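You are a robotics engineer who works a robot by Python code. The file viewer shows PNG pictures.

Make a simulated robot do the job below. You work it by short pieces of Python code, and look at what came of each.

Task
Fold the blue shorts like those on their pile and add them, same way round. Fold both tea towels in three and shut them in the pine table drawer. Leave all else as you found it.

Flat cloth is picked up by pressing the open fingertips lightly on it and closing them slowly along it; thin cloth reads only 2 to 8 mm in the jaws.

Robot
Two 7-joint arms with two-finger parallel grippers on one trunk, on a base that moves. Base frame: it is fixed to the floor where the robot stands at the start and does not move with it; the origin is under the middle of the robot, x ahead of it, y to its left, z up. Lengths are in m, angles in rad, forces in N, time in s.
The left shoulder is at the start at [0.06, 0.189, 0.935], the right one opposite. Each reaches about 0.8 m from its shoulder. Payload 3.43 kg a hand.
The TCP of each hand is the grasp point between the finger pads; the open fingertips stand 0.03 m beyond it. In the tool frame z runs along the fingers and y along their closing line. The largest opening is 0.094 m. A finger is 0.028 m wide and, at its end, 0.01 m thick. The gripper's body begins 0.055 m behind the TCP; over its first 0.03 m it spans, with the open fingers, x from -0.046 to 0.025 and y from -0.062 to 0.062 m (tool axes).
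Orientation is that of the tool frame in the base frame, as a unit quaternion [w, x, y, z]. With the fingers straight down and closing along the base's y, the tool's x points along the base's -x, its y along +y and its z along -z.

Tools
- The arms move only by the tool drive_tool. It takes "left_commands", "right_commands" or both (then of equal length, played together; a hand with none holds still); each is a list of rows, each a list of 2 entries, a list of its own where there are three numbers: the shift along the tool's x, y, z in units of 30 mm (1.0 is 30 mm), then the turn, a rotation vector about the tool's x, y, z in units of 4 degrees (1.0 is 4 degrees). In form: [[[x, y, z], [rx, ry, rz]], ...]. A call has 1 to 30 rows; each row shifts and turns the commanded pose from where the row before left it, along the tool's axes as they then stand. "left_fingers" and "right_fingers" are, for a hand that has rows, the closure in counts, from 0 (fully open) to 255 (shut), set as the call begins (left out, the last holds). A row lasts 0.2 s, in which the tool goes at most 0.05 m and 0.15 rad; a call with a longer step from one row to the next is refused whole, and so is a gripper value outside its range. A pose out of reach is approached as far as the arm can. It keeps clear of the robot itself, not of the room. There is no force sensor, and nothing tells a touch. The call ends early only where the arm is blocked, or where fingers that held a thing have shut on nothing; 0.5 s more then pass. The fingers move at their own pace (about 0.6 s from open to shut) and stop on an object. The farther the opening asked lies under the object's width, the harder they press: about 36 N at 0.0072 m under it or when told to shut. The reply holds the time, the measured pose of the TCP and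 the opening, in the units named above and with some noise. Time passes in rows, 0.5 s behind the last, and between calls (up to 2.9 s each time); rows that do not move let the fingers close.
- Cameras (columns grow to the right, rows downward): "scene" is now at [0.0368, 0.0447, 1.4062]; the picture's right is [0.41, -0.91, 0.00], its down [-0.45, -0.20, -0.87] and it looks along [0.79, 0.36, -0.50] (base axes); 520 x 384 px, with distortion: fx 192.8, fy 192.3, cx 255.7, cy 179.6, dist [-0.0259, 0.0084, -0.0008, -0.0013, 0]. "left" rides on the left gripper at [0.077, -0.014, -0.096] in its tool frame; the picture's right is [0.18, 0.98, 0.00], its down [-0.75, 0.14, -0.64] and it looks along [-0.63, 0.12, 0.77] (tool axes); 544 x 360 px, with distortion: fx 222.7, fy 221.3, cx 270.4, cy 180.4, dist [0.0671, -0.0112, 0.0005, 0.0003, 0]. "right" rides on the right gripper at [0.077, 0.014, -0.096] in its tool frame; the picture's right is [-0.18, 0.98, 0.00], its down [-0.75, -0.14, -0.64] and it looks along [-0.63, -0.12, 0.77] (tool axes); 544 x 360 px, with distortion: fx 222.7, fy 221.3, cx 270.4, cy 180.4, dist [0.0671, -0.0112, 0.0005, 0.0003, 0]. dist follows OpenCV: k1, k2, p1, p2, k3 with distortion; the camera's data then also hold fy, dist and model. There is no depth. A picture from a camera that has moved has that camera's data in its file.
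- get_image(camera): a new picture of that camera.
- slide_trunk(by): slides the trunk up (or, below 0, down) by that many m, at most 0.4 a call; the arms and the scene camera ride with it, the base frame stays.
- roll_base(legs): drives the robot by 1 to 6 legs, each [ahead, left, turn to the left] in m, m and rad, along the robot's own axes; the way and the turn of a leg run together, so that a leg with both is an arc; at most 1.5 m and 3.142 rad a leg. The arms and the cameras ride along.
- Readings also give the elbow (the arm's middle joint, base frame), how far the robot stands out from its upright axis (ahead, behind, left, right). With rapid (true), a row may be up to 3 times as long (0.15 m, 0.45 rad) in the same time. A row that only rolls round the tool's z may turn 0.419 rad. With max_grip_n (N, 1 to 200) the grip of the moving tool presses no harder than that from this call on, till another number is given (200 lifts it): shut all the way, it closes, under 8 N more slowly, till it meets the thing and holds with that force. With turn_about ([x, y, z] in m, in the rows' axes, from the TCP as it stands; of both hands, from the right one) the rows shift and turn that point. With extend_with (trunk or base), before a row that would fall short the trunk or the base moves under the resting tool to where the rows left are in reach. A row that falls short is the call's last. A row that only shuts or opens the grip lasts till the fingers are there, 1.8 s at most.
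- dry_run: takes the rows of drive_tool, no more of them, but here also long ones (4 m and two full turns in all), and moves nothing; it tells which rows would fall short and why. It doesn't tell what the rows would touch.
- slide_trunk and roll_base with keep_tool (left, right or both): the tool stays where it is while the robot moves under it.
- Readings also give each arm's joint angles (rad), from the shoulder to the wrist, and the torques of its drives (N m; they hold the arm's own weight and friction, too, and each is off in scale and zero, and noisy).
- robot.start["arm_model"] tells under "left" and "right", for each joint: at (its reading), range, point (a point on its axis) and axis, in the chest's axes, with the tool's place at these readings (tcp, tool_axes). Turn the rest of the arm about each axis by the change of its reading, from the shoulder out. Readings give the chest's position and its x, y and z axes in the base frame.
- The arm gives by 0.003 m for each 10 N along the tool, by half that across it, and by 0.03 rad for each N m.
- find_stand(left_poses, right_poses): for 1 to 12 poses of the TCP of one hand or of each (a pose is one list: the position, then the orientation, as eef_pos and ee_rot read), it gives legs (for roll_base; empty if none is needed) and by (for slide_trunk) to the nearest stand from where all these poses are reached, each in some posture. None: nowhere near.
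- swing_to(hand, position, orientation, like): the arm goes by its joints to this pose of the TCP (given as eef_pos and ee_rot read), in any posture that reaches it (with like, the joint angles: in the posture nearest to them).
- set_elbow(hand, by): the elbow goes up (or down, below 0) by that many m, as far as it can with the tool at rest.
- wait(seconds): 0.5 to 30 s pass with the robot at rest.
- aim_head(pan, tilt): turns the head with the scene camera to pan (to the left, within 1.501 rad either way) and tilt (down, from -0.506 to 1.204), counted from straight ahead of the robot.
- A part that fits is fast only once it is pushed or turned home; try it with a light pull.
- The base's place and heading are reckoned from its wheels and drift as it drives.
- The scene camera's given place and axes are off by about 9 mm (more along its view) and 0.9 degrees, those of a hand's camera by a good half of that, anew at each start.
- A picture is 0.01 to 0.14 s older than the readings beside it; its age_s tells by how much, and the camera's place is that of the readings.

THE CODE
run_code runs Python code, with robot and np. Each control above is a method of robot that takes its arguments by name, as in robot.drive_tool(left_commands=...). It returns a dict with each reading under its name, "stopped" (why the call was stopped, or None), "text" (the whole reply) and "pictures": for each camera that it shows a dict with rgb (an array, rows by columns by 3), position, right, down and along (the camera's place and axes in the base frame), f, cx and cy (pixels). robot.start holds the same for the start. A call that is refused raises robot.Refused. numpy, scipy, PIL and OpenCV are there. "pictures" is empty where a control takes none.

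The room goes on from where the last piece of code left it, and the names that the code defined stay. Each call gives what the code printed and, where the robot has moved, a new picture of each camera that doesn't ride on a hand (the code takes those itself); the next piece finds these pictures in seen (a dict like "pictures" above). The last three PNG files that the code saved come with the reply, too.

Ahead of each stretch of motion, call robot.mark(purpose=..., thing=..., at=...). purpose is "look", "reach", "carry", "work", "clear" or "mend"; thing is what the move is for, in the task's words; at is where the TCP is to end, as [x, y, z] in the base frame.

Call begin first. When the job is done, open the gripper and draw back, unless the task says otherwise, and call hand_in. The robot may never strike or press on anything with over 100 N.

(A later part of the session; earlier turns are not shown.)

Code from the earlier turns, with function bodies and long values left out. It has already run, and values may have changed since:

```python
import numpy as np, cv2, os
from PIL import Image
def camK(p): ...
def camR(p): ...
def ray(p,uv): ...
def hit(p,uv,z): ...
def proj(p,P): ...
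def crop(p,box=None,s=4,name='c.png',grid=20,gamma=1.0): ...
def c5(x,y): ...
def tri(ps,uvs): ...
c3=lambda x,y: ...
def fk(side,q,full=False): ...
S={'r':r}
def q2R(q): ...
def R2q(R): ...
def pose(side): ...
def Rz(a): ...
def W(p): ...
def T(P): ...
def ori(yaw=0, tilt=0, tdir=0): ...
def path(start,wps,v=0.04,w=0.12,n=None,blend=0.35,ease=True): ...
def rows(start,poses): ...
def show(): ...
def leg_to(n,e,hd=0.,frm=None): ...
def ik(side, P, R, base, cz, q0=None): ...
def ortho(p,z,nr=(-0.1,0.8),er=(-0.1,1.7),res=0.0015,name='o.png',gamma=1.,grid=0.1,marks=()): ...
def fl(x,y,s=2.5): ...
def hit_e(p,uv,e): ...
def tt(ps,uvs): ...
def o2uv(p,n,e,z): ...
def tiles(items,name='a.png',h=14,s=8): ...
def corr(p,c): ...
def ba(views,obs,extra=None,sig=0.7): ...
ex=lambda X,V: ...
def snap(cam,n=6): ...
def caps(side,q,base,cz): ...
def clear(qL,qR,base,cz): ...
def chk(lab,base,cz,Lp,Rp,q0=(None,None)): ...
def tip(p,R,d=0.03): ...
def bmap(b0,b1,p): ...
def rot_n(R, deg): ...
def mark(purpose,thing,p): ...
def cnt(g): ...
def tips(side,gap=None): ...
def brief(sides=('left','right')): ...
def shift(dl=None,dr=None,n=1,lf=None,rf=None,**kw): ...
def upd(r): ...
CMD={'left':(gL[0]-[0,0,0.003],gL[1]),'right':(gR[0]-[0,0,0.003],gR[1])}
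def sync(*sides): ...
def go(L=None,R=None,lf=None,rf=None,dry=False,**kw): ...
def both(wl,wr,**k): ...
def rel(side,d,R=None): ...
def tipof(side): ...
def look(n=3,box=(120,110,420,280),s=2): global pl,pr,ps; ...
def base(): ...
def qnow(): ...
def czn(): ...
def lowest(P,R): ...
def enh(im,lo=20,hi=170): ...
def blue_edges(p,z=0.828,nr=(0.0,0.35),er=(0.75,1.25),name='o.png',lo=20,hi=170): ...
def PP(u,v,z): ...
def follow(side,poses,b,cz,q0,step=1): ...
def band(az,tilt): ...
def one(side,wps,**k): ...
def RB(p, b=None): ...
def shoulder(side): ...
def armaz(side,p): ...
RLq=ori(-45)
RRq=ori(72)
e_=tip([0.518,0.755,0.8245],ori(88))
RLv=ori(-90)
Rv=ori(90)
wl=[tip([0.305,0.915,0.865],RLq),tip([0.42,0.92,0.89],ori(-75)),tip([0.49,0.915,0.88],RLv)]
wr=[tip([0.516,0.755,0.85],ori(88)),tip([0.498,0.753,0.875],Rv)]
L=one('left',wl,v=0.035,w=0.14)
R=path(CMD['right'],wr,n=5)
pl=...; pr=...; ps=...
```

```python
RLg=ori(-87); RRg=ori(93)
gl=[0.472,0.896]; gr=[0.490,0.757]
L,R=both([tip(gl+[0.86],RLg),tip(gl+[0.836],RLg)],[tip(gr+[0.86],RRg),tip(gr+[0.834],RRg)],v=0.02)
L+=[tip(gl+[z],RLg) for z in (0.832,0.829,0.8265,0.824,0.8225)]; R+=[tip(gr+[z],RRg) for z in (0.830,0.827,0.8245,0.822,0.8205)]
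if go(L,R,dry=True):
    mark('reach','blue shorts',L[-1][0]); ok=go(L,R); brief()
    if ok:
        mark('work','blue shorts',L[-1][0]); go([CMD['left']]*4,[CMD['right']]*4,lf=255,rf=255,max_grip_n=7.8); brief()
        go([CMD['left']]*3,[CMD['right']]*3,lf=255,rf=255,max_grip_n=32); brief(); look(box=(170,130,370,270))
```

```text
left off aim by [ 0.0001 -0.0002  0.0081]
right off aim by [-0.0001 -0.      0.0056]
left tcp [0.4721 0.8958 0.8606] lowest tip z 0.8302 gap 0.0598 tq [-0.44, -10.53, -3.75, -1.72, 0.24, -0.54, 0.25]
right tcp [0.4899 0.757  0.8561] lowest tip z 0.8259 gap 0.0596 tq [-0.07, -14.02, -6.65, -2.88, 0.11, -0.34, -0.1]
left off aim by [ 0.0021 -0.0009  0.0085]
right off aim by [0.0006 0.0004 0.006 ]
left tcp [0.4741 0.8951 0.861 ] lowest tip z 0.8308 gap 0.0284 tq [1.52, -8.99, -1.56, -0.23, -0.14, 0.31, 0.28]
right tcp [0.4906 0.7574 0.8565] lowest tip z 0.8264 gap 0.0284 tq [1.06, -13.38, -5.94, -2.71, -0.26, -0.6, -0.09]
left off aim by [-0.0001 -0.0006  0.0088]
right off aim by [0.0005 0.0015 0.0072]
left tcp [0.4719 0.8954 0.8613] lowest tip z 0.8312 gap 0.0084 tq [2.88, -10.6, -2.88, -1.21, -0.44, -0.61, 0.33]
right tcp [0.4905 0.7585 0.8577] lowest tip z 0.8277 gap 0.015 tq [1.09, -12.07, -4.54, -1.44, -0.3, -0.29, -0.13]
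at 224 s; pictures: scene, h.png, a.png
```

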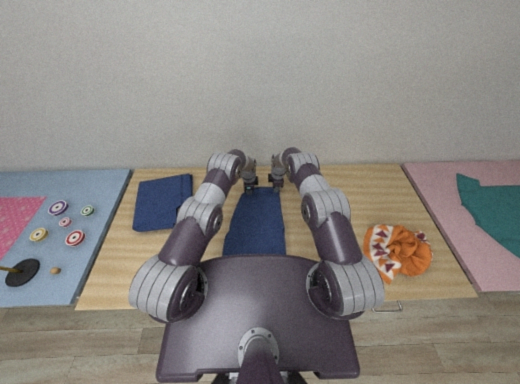

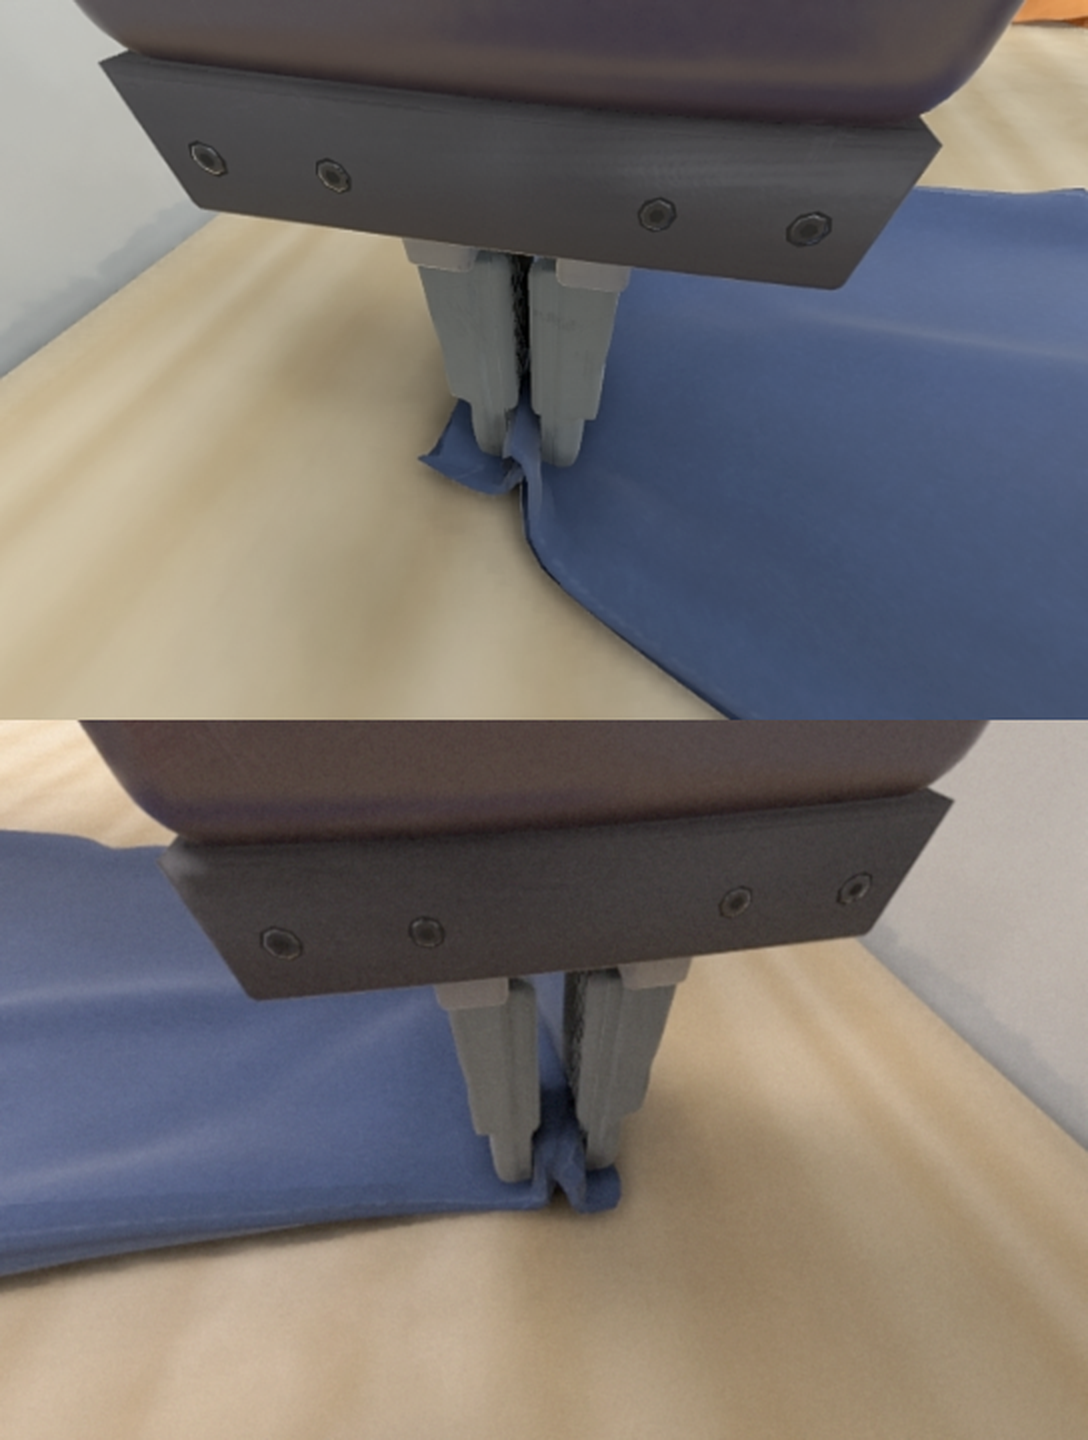

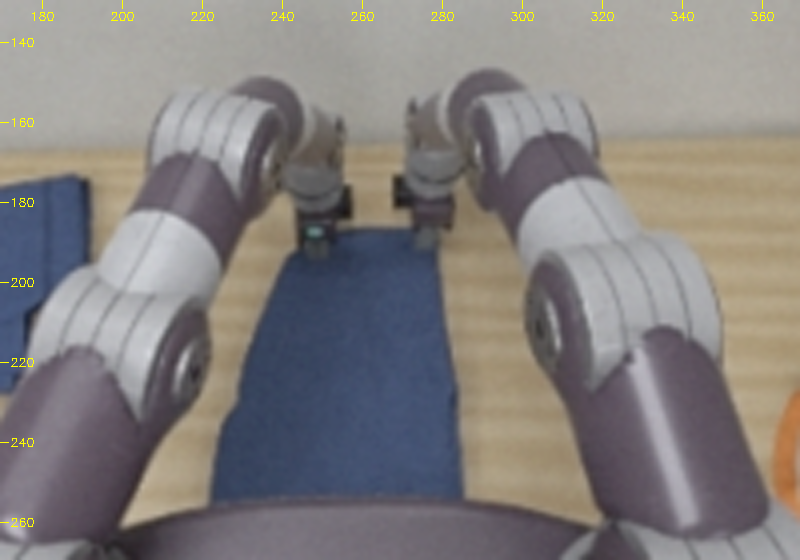

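```python
def bandL(az,tilt,td=None): return ori(az-90,tilt,az if td is None else td)
def bandR(az,tilt,td=None): return ori(az+90,tilt,az if td is None else td)
aL=armaz('left',[0.44,0.893]); aR=armaz('right',[0.46,0.755]); print(aL,aR)
wl=[tip([0.468,0.895,0.852],bandL(3,6,aL)),tip([0.445,0.894,0.885],bandL(3,35,aL)),tip([0.43,0.893,0.90],bandL(3,52,aL)),tip([0.42,0.893,0.905],bandL(3,60))]
wr=[tip([0.486,0.757,0.850],bandR(3,6,aR)),tip([0.463,0.756,0.883],bandR(3,35,aR)),tip([0.448,0.755,0.898],bandR(3,52,aR)),tip([0.438,0.755,0.903],bandR(3,60))]
L,R=both(wl,wr,v=0.025,w=0.12)
o=follow('left',L,base(),czn(),qnow()[0],3); o2=follow('right',R,base(),czn(),qnow()[1],3)
chk('end',(-0.336,0.848,0),czn(),tip([0.09,0.876,0.858],bandL(3,70)),tip([0.105,0.738,0.856],bandR(3,70)),(o[-1][0],o2[-1][0]))
if go(L,R,dry=True):
    mark('work','blue shorts',wl[-1][0]); go(L,R); show(); look(box=(170,130,370,270))
```

```text
-18.956605729288558 9.848176339735582
0 [0.47 0.9  0.86] [-0.31  1.54 -0.26  1.26  0.    0.57 -1.22] 0.000 0.00
3 [0.45 0.9  0.89] [-0.32  1.29 -0.17  1.73 -0.16 -0.04 -1.04] 0.000 0.00
6 [0.42 0.9  0.91] [-0.33  1.21 -0.05  2.01 -0.01 -0.7  -1.19] 0.000 0.00
9 [0.4  0.9  0.92] [-0.43  1.26  0.04  2.07  0.2  -1.16 -1.26] 0.000 0.00
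12 [0.39 0.89 0.92] [-0.62  1.32  0.03  2.02  0.61 -1.23 -1.42] 0.000 0.00
0 [0.49 0.76 0.86] [-0.16  1.33  0.23  0.93 -0.    0.62 -1.46] 0.000 0.00
3 [0.47 0.76 0.89] [-0.17  1.02  0.44  1.27  0.    0.13 -1.46] 0.000 0.00
6 [0.45 0.75 0.91] [-0.17  0.85  0.63  1.49  0.   -0.4  -1.45] 0.000 0.00
9 [0.43 0.75 0.91] [-0.18  0.81  0.81  1.56  0.01 -0.9  -1.45] 0.000 0.00
12 [0.41 0.75 0.92] [-0.28  0.86  0.9   1.54  0.21 -1.2  -1.53] 0.000 0.00
end L err 0.000 0.00 [-0.87  1.58  0.12  1.89  0.84 -1.51 -1.22] R err 0.000 0.00 [-0.4   1.14  1.06  1.36  0.33 -1.61 -1.43] clear (-0.068, 0.039)
left T [0.3932 0.8911 0.9204] z [ 0.87  0.04 -0.5 ] y [0.5  0.03 0.87] gap 0.0076 q [-0.632, 1.258, 0.136, 1.967, 0.618, -1.223, -1.424] tq [1.75, -14.57, -4.61, 0.31, 0.62, -1.31, 0.22]
right T [0.4111 0.7536 0.918 ] z [ 0.87  0.05 -0.5 ] y [-0.5  -0.02 -0.87] gap 0.0096 q [-0.271, 0.845, 0.918, 1.538, 0.208, -1.206, -1.531] tq [0.71, -14.02, -6.35, -1.55, 0.5, -1.28, -0.09]
t 227.6 base T [-0.0763  0.8621] hd 0.002 chest z 1.2523 out [0.52, 0.26, 0.28, 0.27]
at 233 s; pictures: scene, h.png, a.png
```

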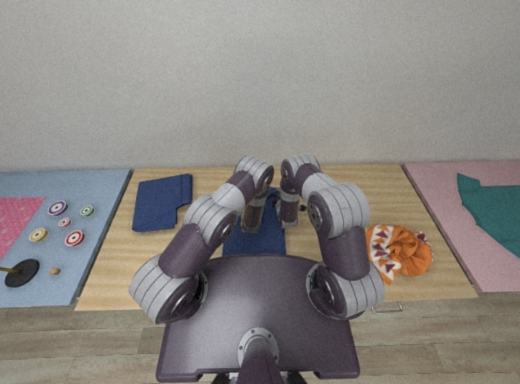

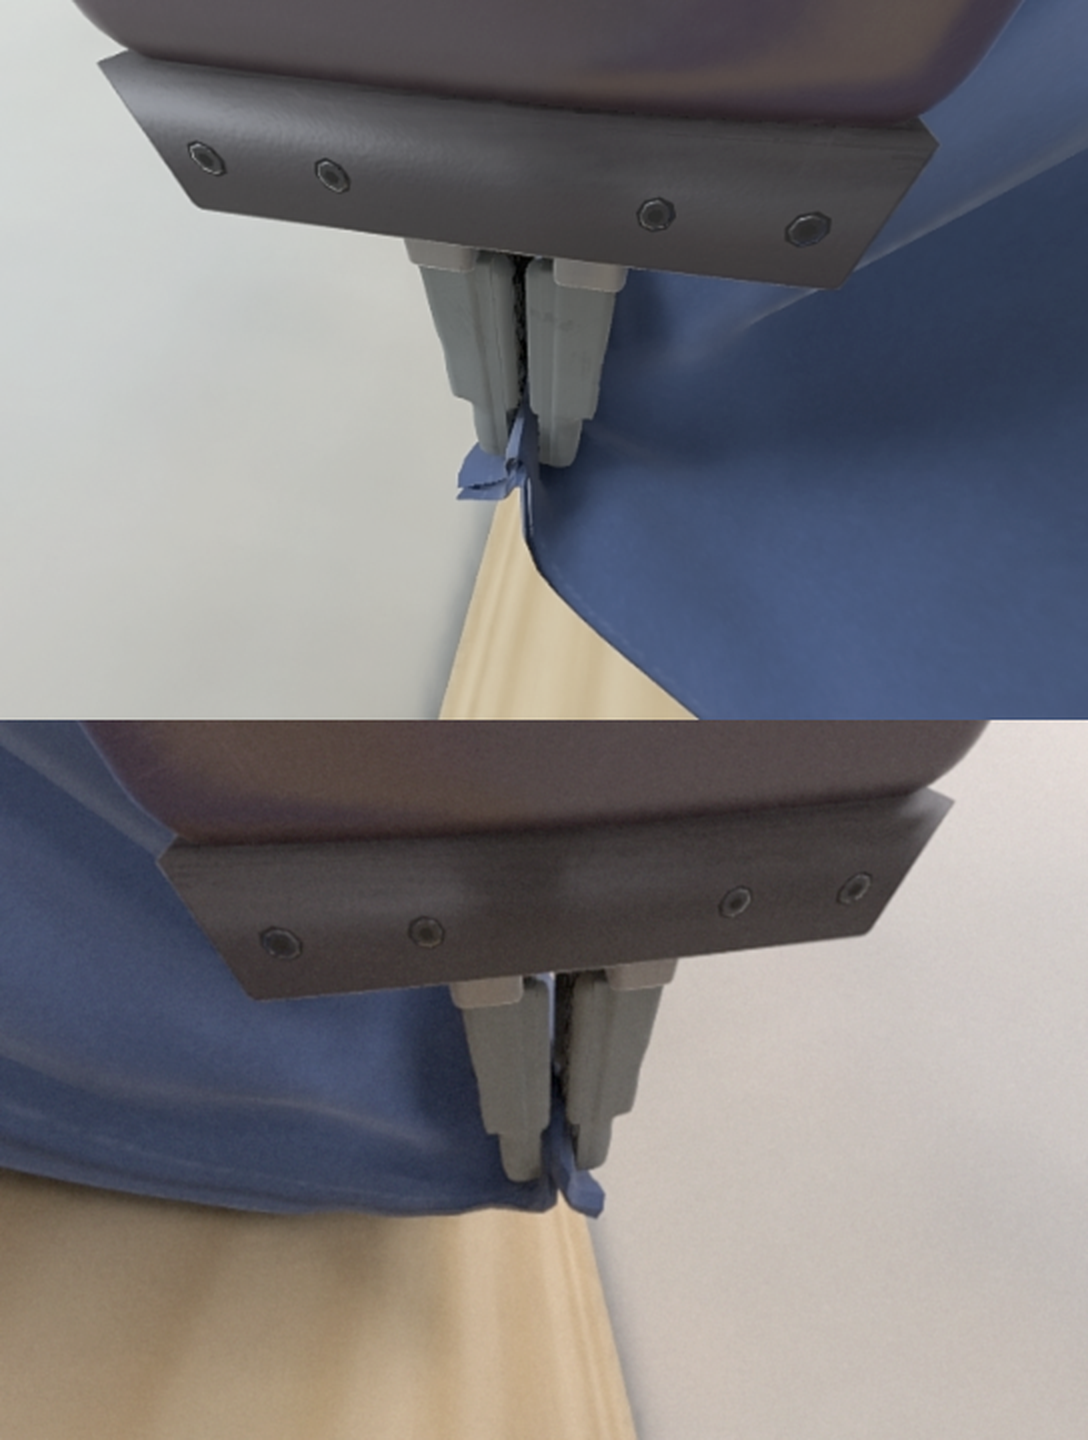

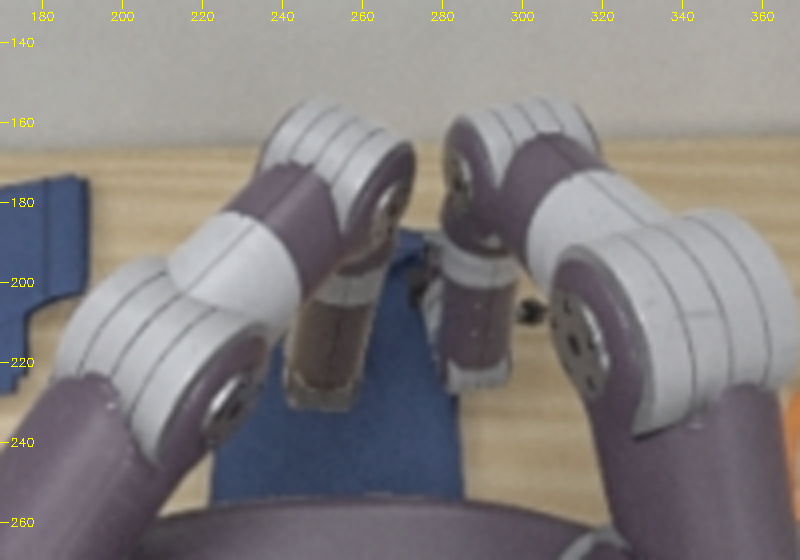

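```python
import inspect
print(base(), czn())
for s in ['left','right']:
    print(s, tipof(s), pose(s))
```

```text
(np.float64(-0.07630947975883164), np.float64(0.8620885298500013), np.float64(0.11459155902616475)) 1.2523
left [0.42  0.893 0.905] (array([1.0204, 1.3292, 0.9204]), array([[-0.2729,  0.4802,  0.8336],
       [ 0.962 ,  0.1369,  0.236 ],
       [-0.0008,  0.8664, -0.4994]]))
right [0.438 0.755 0.903] (array([1.0684, 1.1991, 0.918 ]), array([[ 0.2709, -0.4804,  0.8341],
       [-0.9626, -0.1319,  0.2366],
       [-0.0036, -0.867 , -0.4982]]))
at 233 s; pictures: none, as the robot has not moved
```

```python
look(box=(60,60,460,384))
ortho(ps,0.822,(-0.1,0.75),(0.4,1.7),0.0015,'o.png',0.8)
print(S['r']['text'])
```

```text
time: 227.6
left_eef_pos: [1.0204, 1.3292, 0.9204]
left_ee_rot: [0.302, 0.522, 0.691, 0.399]
left_finger_gap: 0.0076
left_joint angles: [-0.632, 1.258, 0.136, 1.967, 0.618, -1.223, -1.424]
left_joint torques: [1.75, -14.57, -4.61, 0.31, 0.62, -1.31, 0.22]
left_elbow: [0.8702, 1.271, 1.2959]
right_eef_pos: [1.0684, 1.1991, 0.918]
right_ee_rot: [-0.4, 0.689, -0.523, 0.301]
right_finger_gap: 0.0096
right_joint angles: [-0.271, 0.845, 0.918, 1.538, 0.208, -1.206, -1.531]
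right_joint torques: [0.71, -14.02, -6.35, -1.55, 0.5, -1.28, -0.09]
right_elbow: [0.9027, 1.155, 1.294]
left joints allow a turn about the tool's z of: [1.571, -4.538]
right joints allow a turn about the tool's z of: [4.538, -1.396]
trunk travel left (down, up): [-0.824, 0.166]
robot x, y, heading: [0.5691, 1.1966, 0.226]
stands out: [0.52, 0.26, 0.28, 0.27]
chest position: [0.569, 1.1972, 1.2523]
chest axes: [[0.974, 0.2264, -0.002], [-0.2264, 0.974, 0.0005], [0.002, 0.0, 1.0]]
head pan, tilt: [-0.002, 0.949]
at 241 s; pictures: h.png, a.png, o.png
```

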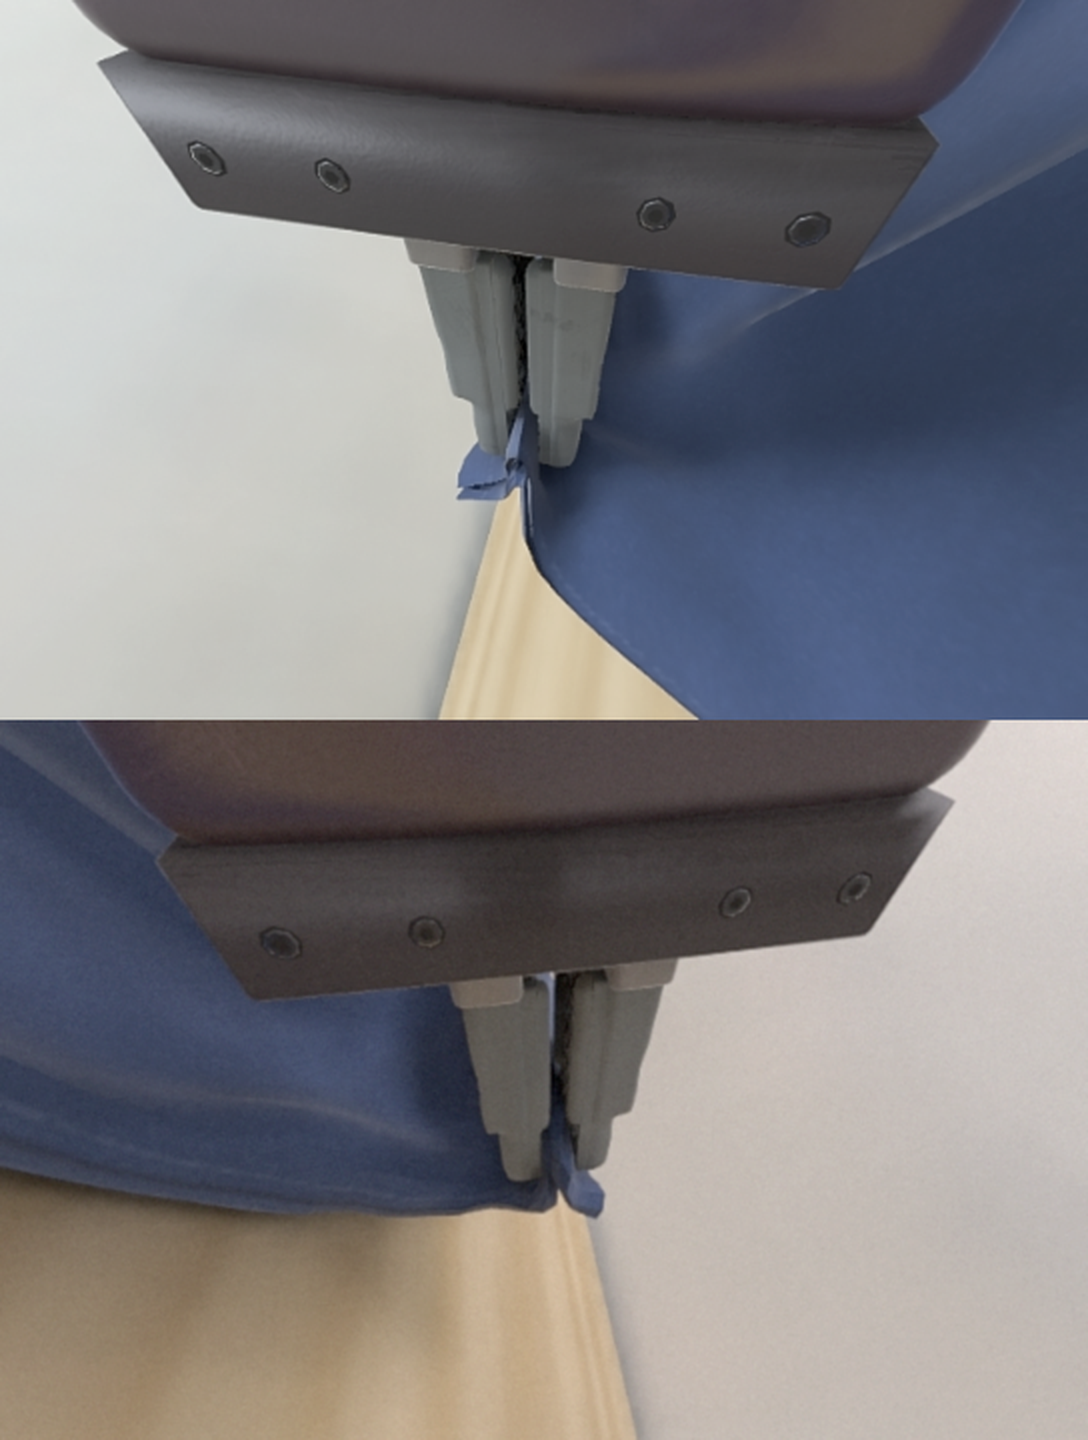

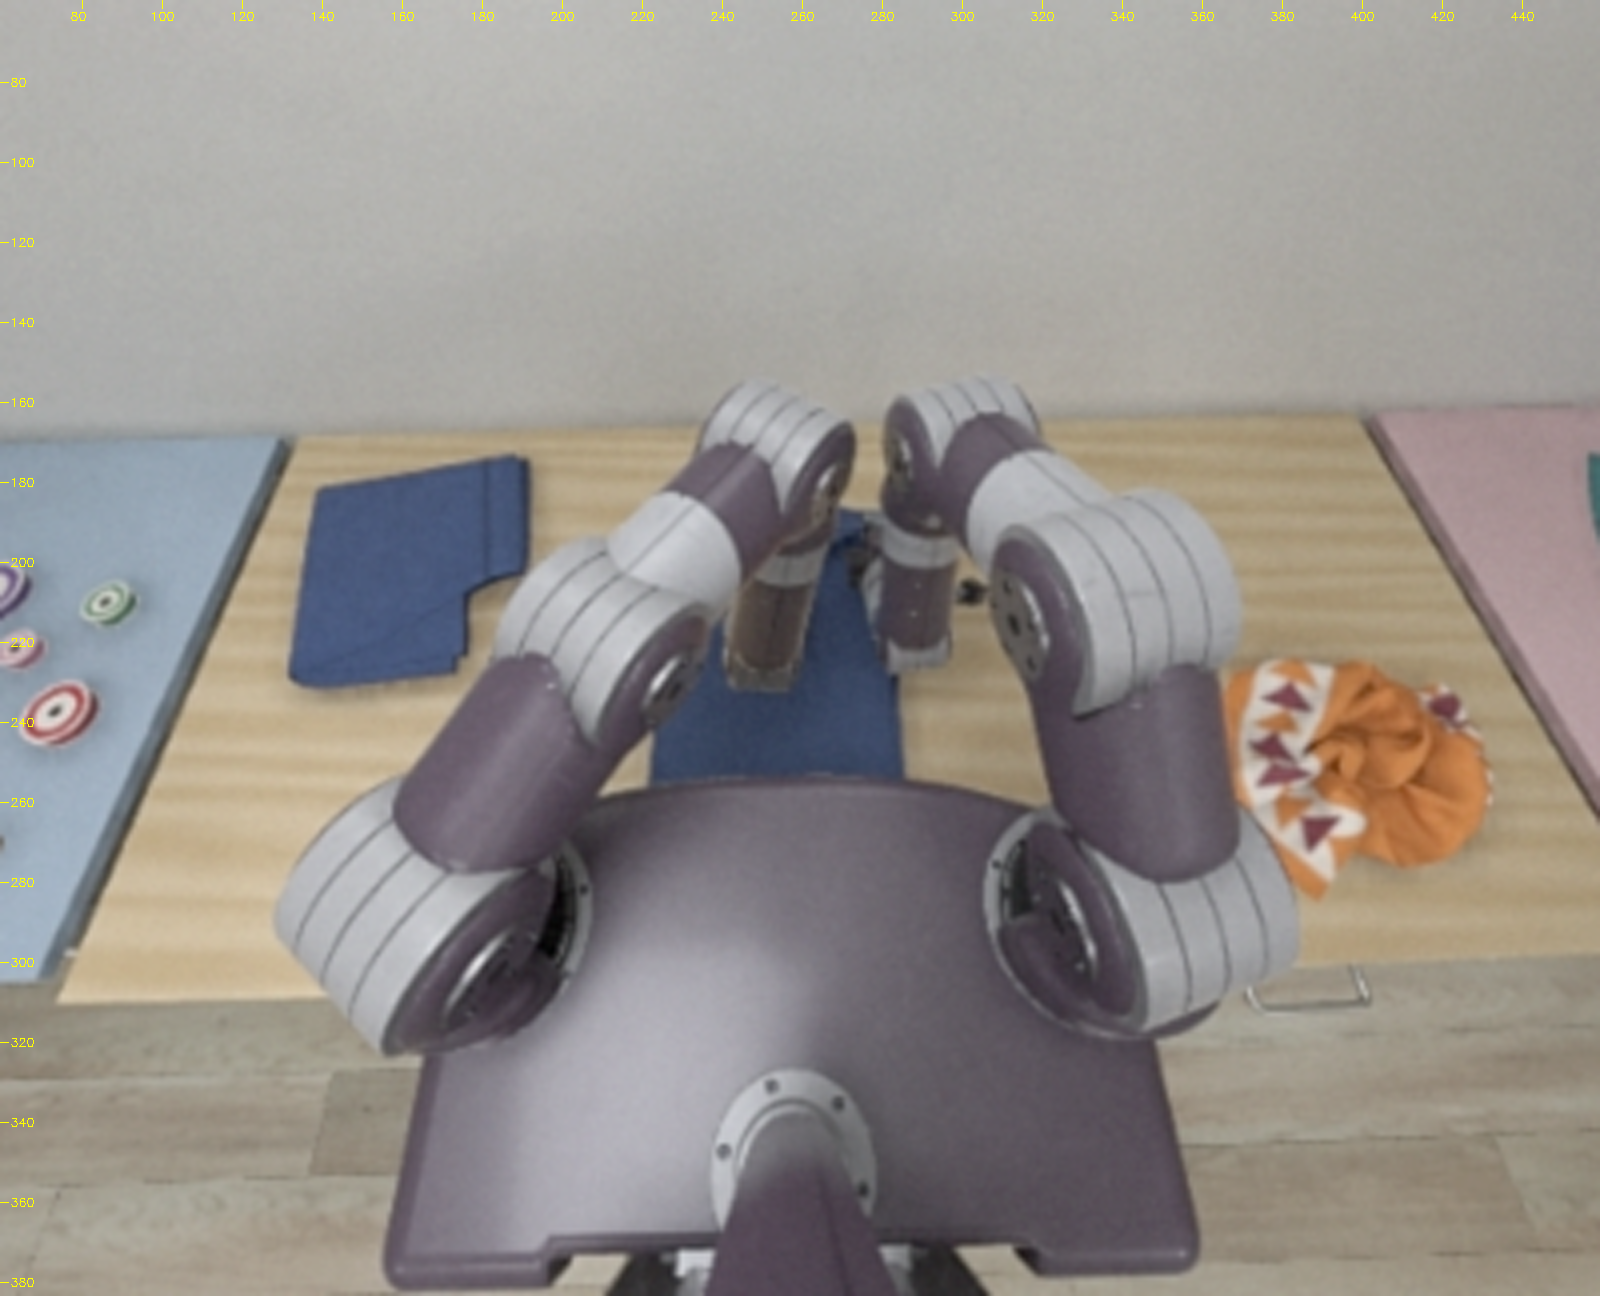

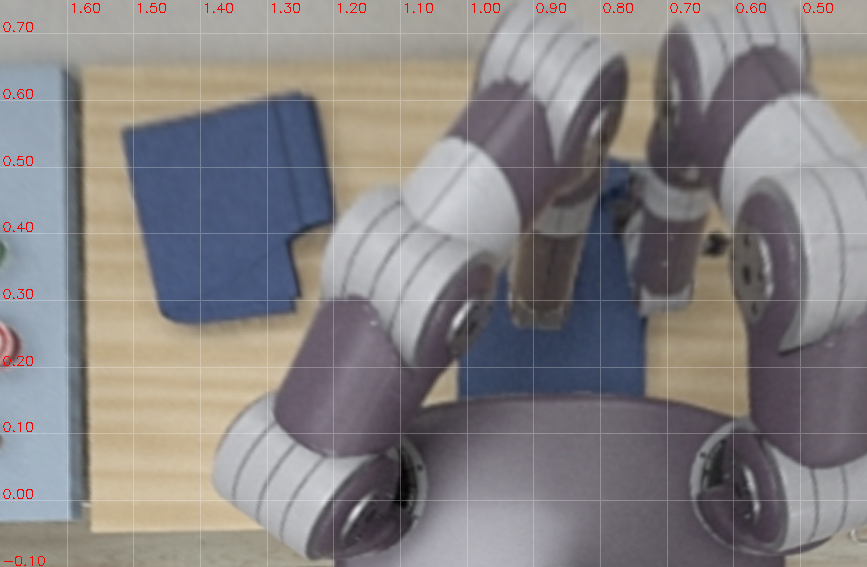

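```python
q=qnow() if 'side' not in inspect.signature(qnow).parameters else None
q0=(np.array(S['r']['left_joint angles']),np.array(S['r']['right_joint angles']))
chk('now',(-0.076,0.862,0),1.252,CMD['left'],CMD['right'],q0)
for bn in (-0.336,-0.37,-0.41):
  for tl in (60,70):
    for sp in (0,15,25):
        chk('bn%.2f t%d sp%d'%(bn,tl,sp),(bn,0.85,0),1.252,tip([0.087,0.876,0.858],bandL(3,tl,3-sp)),tip([0.102,0.738,0.856],bandR(3,tl,3+sp*0.6)),q0)
```

```text
now L err 0.000 0.00 [-0.62  1.26  0.14  1.97  0.61 -1.23 -1.42] R err 0.000 0.00 [-0.28  0.85  0.91  1.53  0.21 -1.2  -1.54] clear (-0.003, 0.095)
bn-0.34 t60 sp0 L err 0.000 0.00 [-0.82  1.4   0.22  1.94  0.75 -1.33 -1.25] R err 0.000 0.00 [-0.36  0.99  1.05  1.49  0.27 -1.42 -1.45] clear (-0.057, 0.041)
bn-0.34 t60 sp15 L err 0.000 0.00 [-0.63  1.4   0.29  1.98  0.36 -1.54 -1.1 ] R err 0.000 0.00 [-0.19  0.99  1.06  1.5  -0.01 -1.45 -1.42] clear (0.026, 0.056)
bn-0.34 t60 sp25 L err 0.000 0.00 [-0.46  1.4   0.3   1.99  0.06 -1.6  -1.09] R err 0.000 0.00 [-0.08  1.    1.04  1.5  -0.2  -1.44 -1.4 ] clear (0.091, 0.074)
bn-0.34 t70 sp0 L err 0.000 0.00 [-0.88  1.52  0.23  1.83  0.86 -1.5  -1.22] R err 0.000 0.00 [-0.4   1.13  1.08  1.36  0.32 -1.62 -1.43] clear (-0.065, 0.034)
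bn-0.34 t70 sp15 L err 0.000 0.00 [-0.67  1.52  0.31  1.87  0.43 -1.73 -1.07] R err 0.000 0.00 [-0.19  1.13  1.09  1.36 -0.02 -1.66 -1.42] clear (0.023, 0.058)
bn-0.34 t70 sp25 L err 0.000 0.00 [-0.46  1.53  0.33  1.88  0.08 -1.82 -1.09] R err 0.000 0.00 [-0.06  1.14  1.07  1.36 -0.24 -1.64 -1.42] clear (0.093, 0.08)
bn-0.37 t60 sp0 L err 0.000 0.00 [-0.73  1.4   0.18  1.89  0.68 -1.29 -1.33] R err 0.000 0.00 [-0.31  1.    0.98  1.45  0.23 -1.33 -1.5 ] clear (-0.031, 0.07)
bn-0.37 t60 sp15 L err 0.000 0.00 [-0.54  1.4   0.23  1.94  0.29 -1.45 -1.17] R err 0.000 0.00 [-0.16  1.    0.99  1.46 -0.04 -1.35 -1.43] clear (0.053, 0.084)
bn-0.37 t60 sp25 L err 0.000 0.00 [-0.39  1.4   0.24  1.95  0.   -1.5  -1.13] R err 0.000 0.00 [-0.07  1.01  0.97  1.46 -0.22 -1.34 -1.38] clear (0.091, 0.101)
bn-0.37 t70 sp0 L err 0.000 0.00 [-0.78  1.52  0.19  1.79  0.77 -1.47 -1.31] R err 0.000 0.00 [-0.33  1.14  1.01  1.33  0.26 -1.54 -1.48] clear (-0.041, 0.064)
bn-0.37 t70 sp15 L err 0.000 0.00 [-0.57  1.51  0.27  1.83  0.34 -1.66 -1.15] R err 0.000 0.00 [-0.16  1.14  1.02  1.33 -0.05 -1.56 -1.43] clear (0.052, 0.084)
bn-0.37 t70 sp25 L err 0.000 0.00 [-0.39  1.52  0.27  1.85  0.01 -1.71 -1.13] R err 0.000 0.00 [-0.05  1.14  1.    1.33 -0.25 -1.54 -1.4 ] clear (0.093, 0.105)
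bn-0.41 t60 sp0 L err 0.000 0.00 [-0.63  1.41  0.13  1.82  0.62 -1.22 -1.42] R err 0.000 0.00 [-0.26  1.03  0.9   1.39  0.19 -1.22 -1.53] clear (-0.003, 0.104)
bn-0.41 t60 sp15 L err 0.000 0.00 [-0.47  1.4   0.18  1.87  0.23 -1.34 -1.23] R err 0.000 0.00 [-0.14  1.03  0.9   1.4  -0.06 -1.23 -1.43] clear (0.07, 0.117)
bn-0.41 t60 sp25 L err 0.000 0.00 [-0.33  1.4   0.18  1.88 -0.05 -1.36 -1.15] R err 0.000 0.00 [-0.06  1.04  0.89  1.4  -0.24 -1.22 -1.36] clear (0.091, 0.134)
bn-0.41 t70 sp0 L err 0.000 0.00 [-0.67  1.53  0.14  1.72  0.68 -1.42 -1.4 ] R err 0.000 0.00 [-0.28  1.16  0.93  1.28  0.21 -1.44 -1.52] clear (-0.011, 0.096)
bn-0.41 t70 sp15 L err 0.000 0.00 [-0.48  1.52  0.2   1.78  0.26 -1.56 -1.21] R err 0.000 0.00 [-0.13  1.16  0.93  1.28 -0.07 -1.45 -1.43] clear (0.071, 0.114)
bn-0.41 t70 sp25 L err 0.000 0.00 [-0.33  1.52  0.2   1.79 -0.05 -1.59 -1.15] R err 0.000 0.00 [-0.04  1.16  0.91  1.28 -0.26 -1.43 -1.37] clear (0.093, 0.133)
at 241 s; pictures: none, as the robot has not moved
```

```python
mark('work','blue shorts',W([0.16,0.88,0.905]))
b=base()
r=upd(robot.roll_base(legs=[leg_to(b[0]-0.25,b[1]-0.013,0.)])); sync()
print(r['stopped'],base(),tipof('left'),tipof('right'),r['left_finger_gap'],r['right_finger_gap'])
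look(box=(100,100,420,320))
ortho(ps,0.822,(-0.1,0.75),(0.4,1.7),0.0015,'o.png',0.8);
```

```text
None (np.float64(-0.32648112151624653), np.float64(0.8511871693661118), np.float64(0.458366236104659)) [0.1696 0.8806 0.9058] [0.1881 0.7432 0.9039] 0.0076 0.0096
at 249 s; pictures: scene, h.png, a.png, o.png
```

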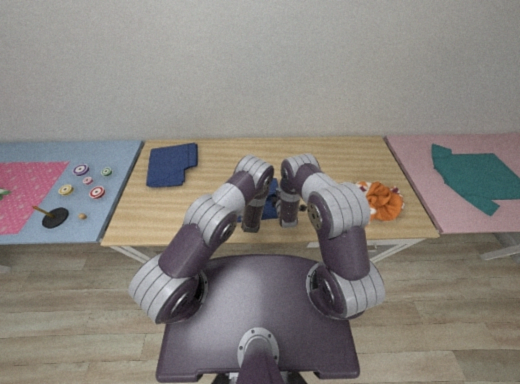

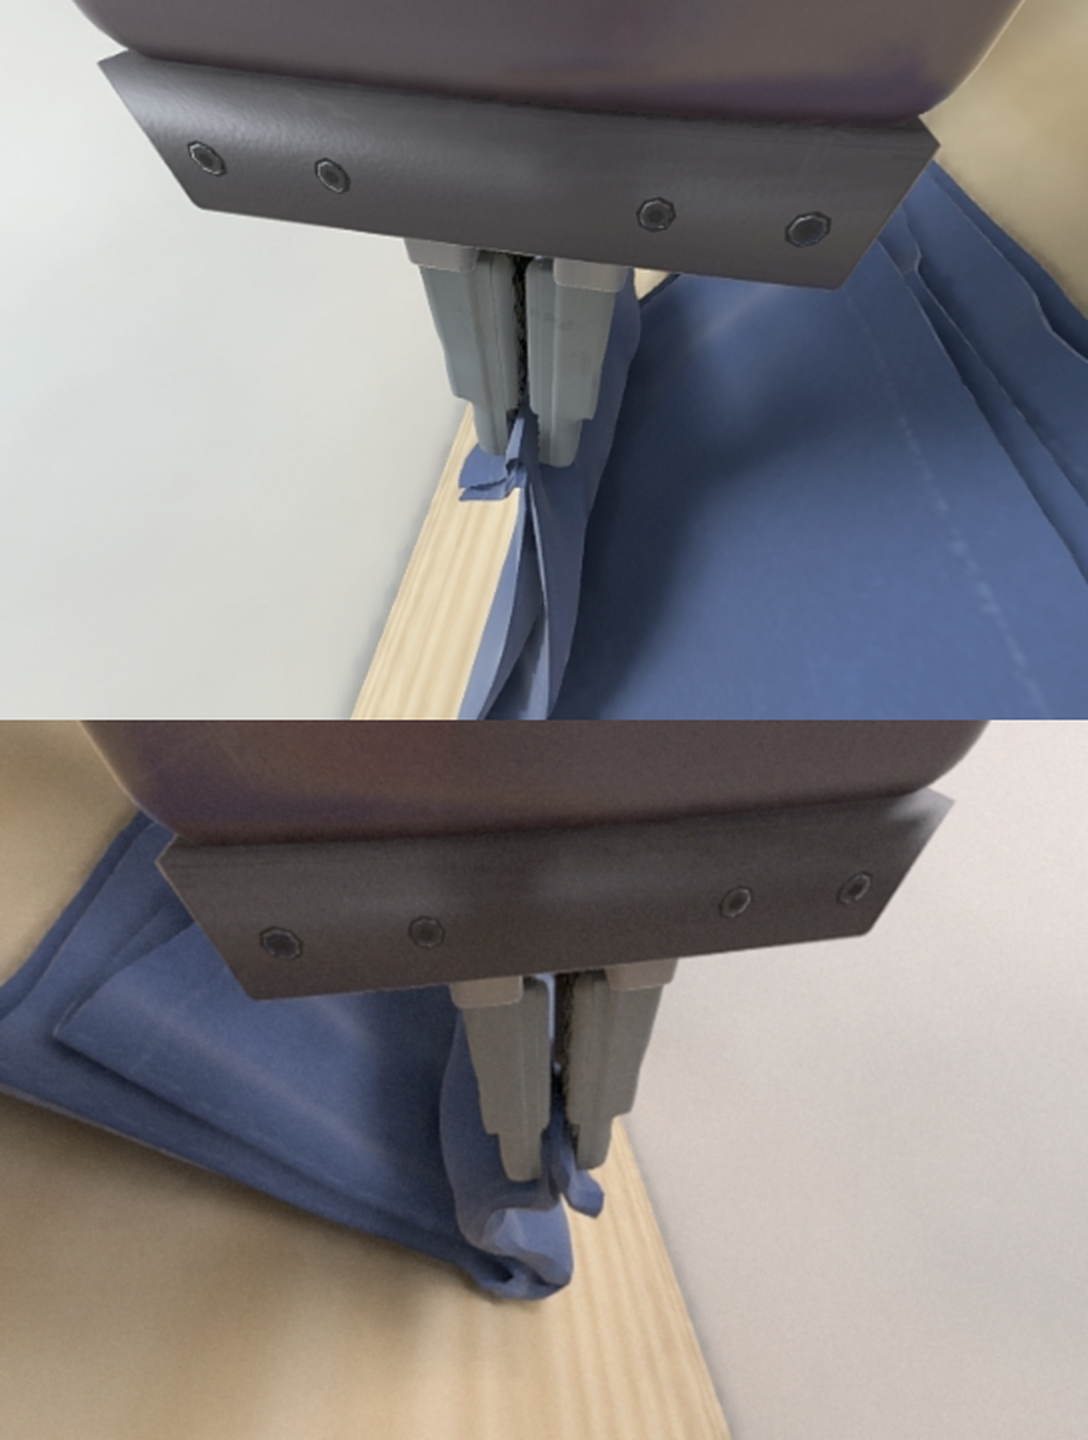

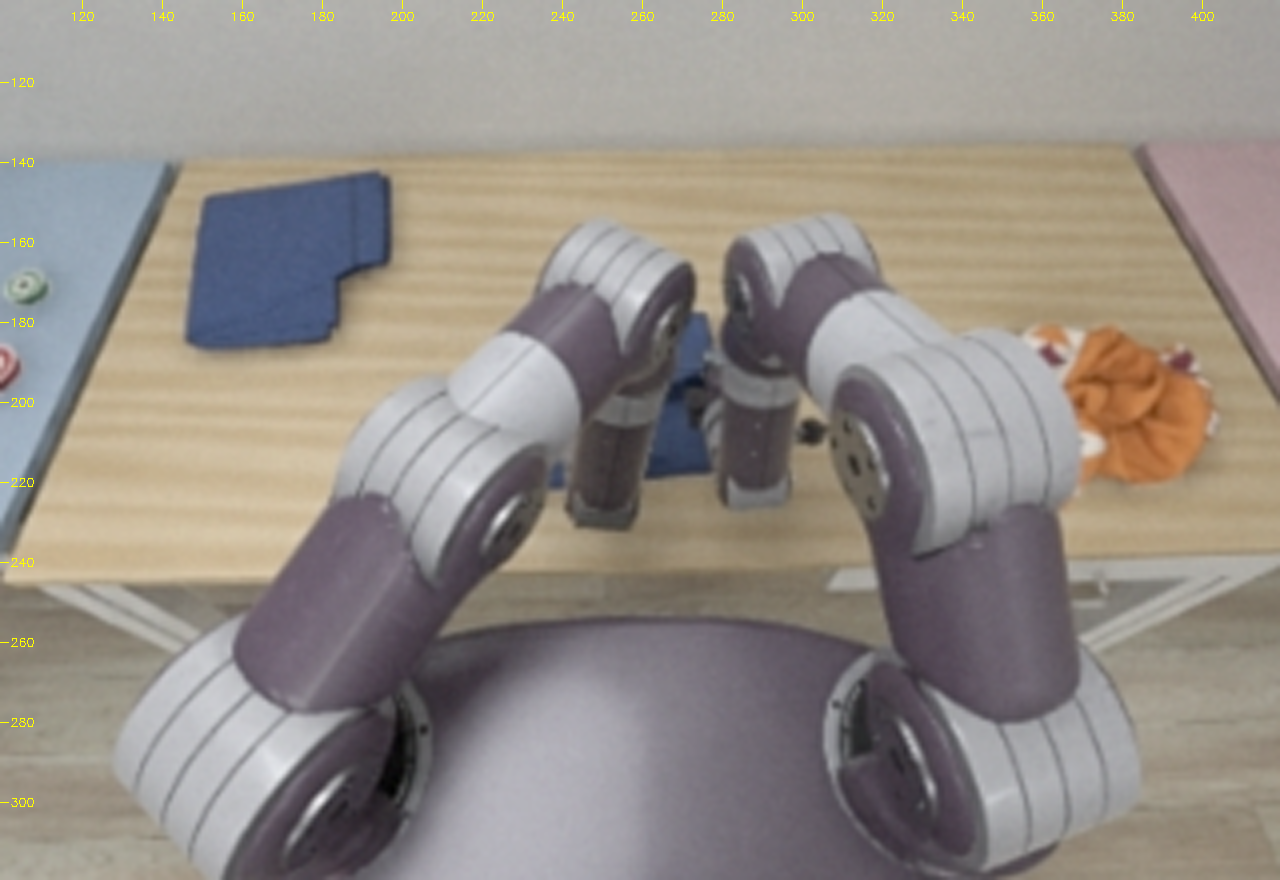

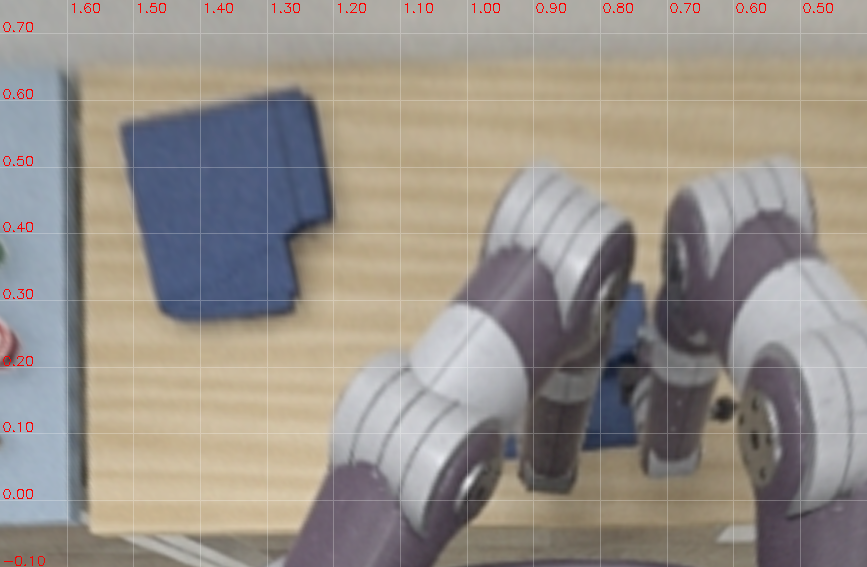

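```python
print(base(),tipof('left'),tipof('right'),S['r']['time'])
a=ortho(pr,0.824,(-0.05,0.45),(0.55,1.1),0.001,'o1.png',0.8,0.05)
a=ortho(pl,0.828,(-0.05,0.45),(0.55,1.1),0.001,'o2.png',0.8,0.05)
a=ortho(ps,0.826,(-0.05,0.45),(0.55,1.1),0.001,'o3.png',0.8,0.05)
Image.fromarray(np.hstack([np.array(Image.open(f)) for f in ('o2.png','o1.png','o3.png')])).save('o.png')
import os
for f in ('o1.png','o2.png','o3.png'): os.remove(f)
```

```text
(np.float64(-0.32648112151624653), np.float64(0.8511871693661118), np.float64(0.458366236104659)) [0.1696 0.8806 0.9058] [0.1881 0.7432 0.9039] 243.5
at 249 s; pictures: o.png
```

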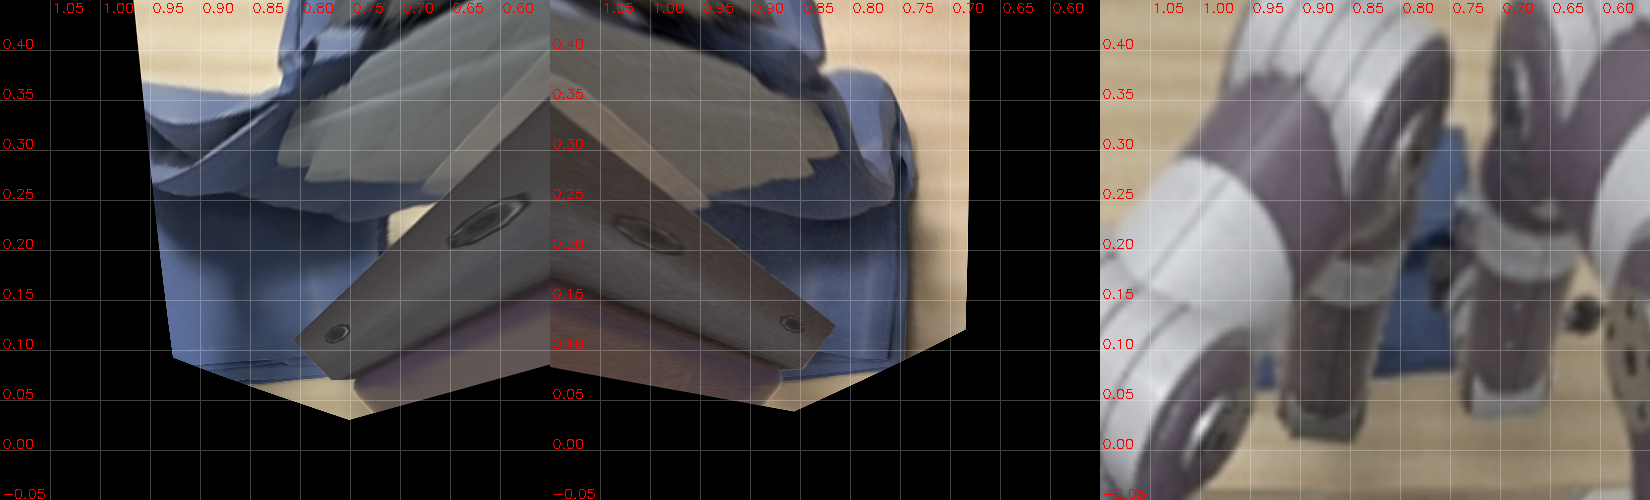

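```python
fL=tip([0.080,0.876,0.859],bandL(3,70,-13)); fR=tip([0.095,0.738,0.857],bandR(3,70,13))
mL=tip([0.118,0.878,0.886],bandL(3,66,-7)); mR=tip([0.135,0.740,0.884],bandR(3,66,9))
print(lowest(*fL),lowest(*fR))
chk('end',base(),czn(),fL,fR,qnow())
L,R=both([mL,fL],[mR,fR],v=0.018,w=0.06)
if go(L,R,dry=True):
    mark('work','blue shorts',fL[0])
    print(go(L,R)); brief()
    look(box=(100,100,420,320))
```

```text
0.8255923400671495 0.8246164865428224
end L err 0.000 0.00 [-0.72  1.53  0.34  1.88  0.46 -1.76 -1.02] R err 0.000 0.00 [-0.17  1.13  1.13  1.37 -0.05 -1.71 -1.42] clear (0.02, 0.046)
True
left tcp [0.053  0.8818 0.8693] lowest tip z 0.8519 gap 0.0076 tq [2.07, -11.18, -1.06, 2.12, 0.93, -1.14, 0.24]
right tcp [0.0679 0.7322 0.8673] lowest tip z 0.8502 gap 0.0096 tq [1.85, -11.98, -2.42, 0.66, 0.77, -1.3, -0.11]
at 255 s; pictures: scene, h.png, a.png
```

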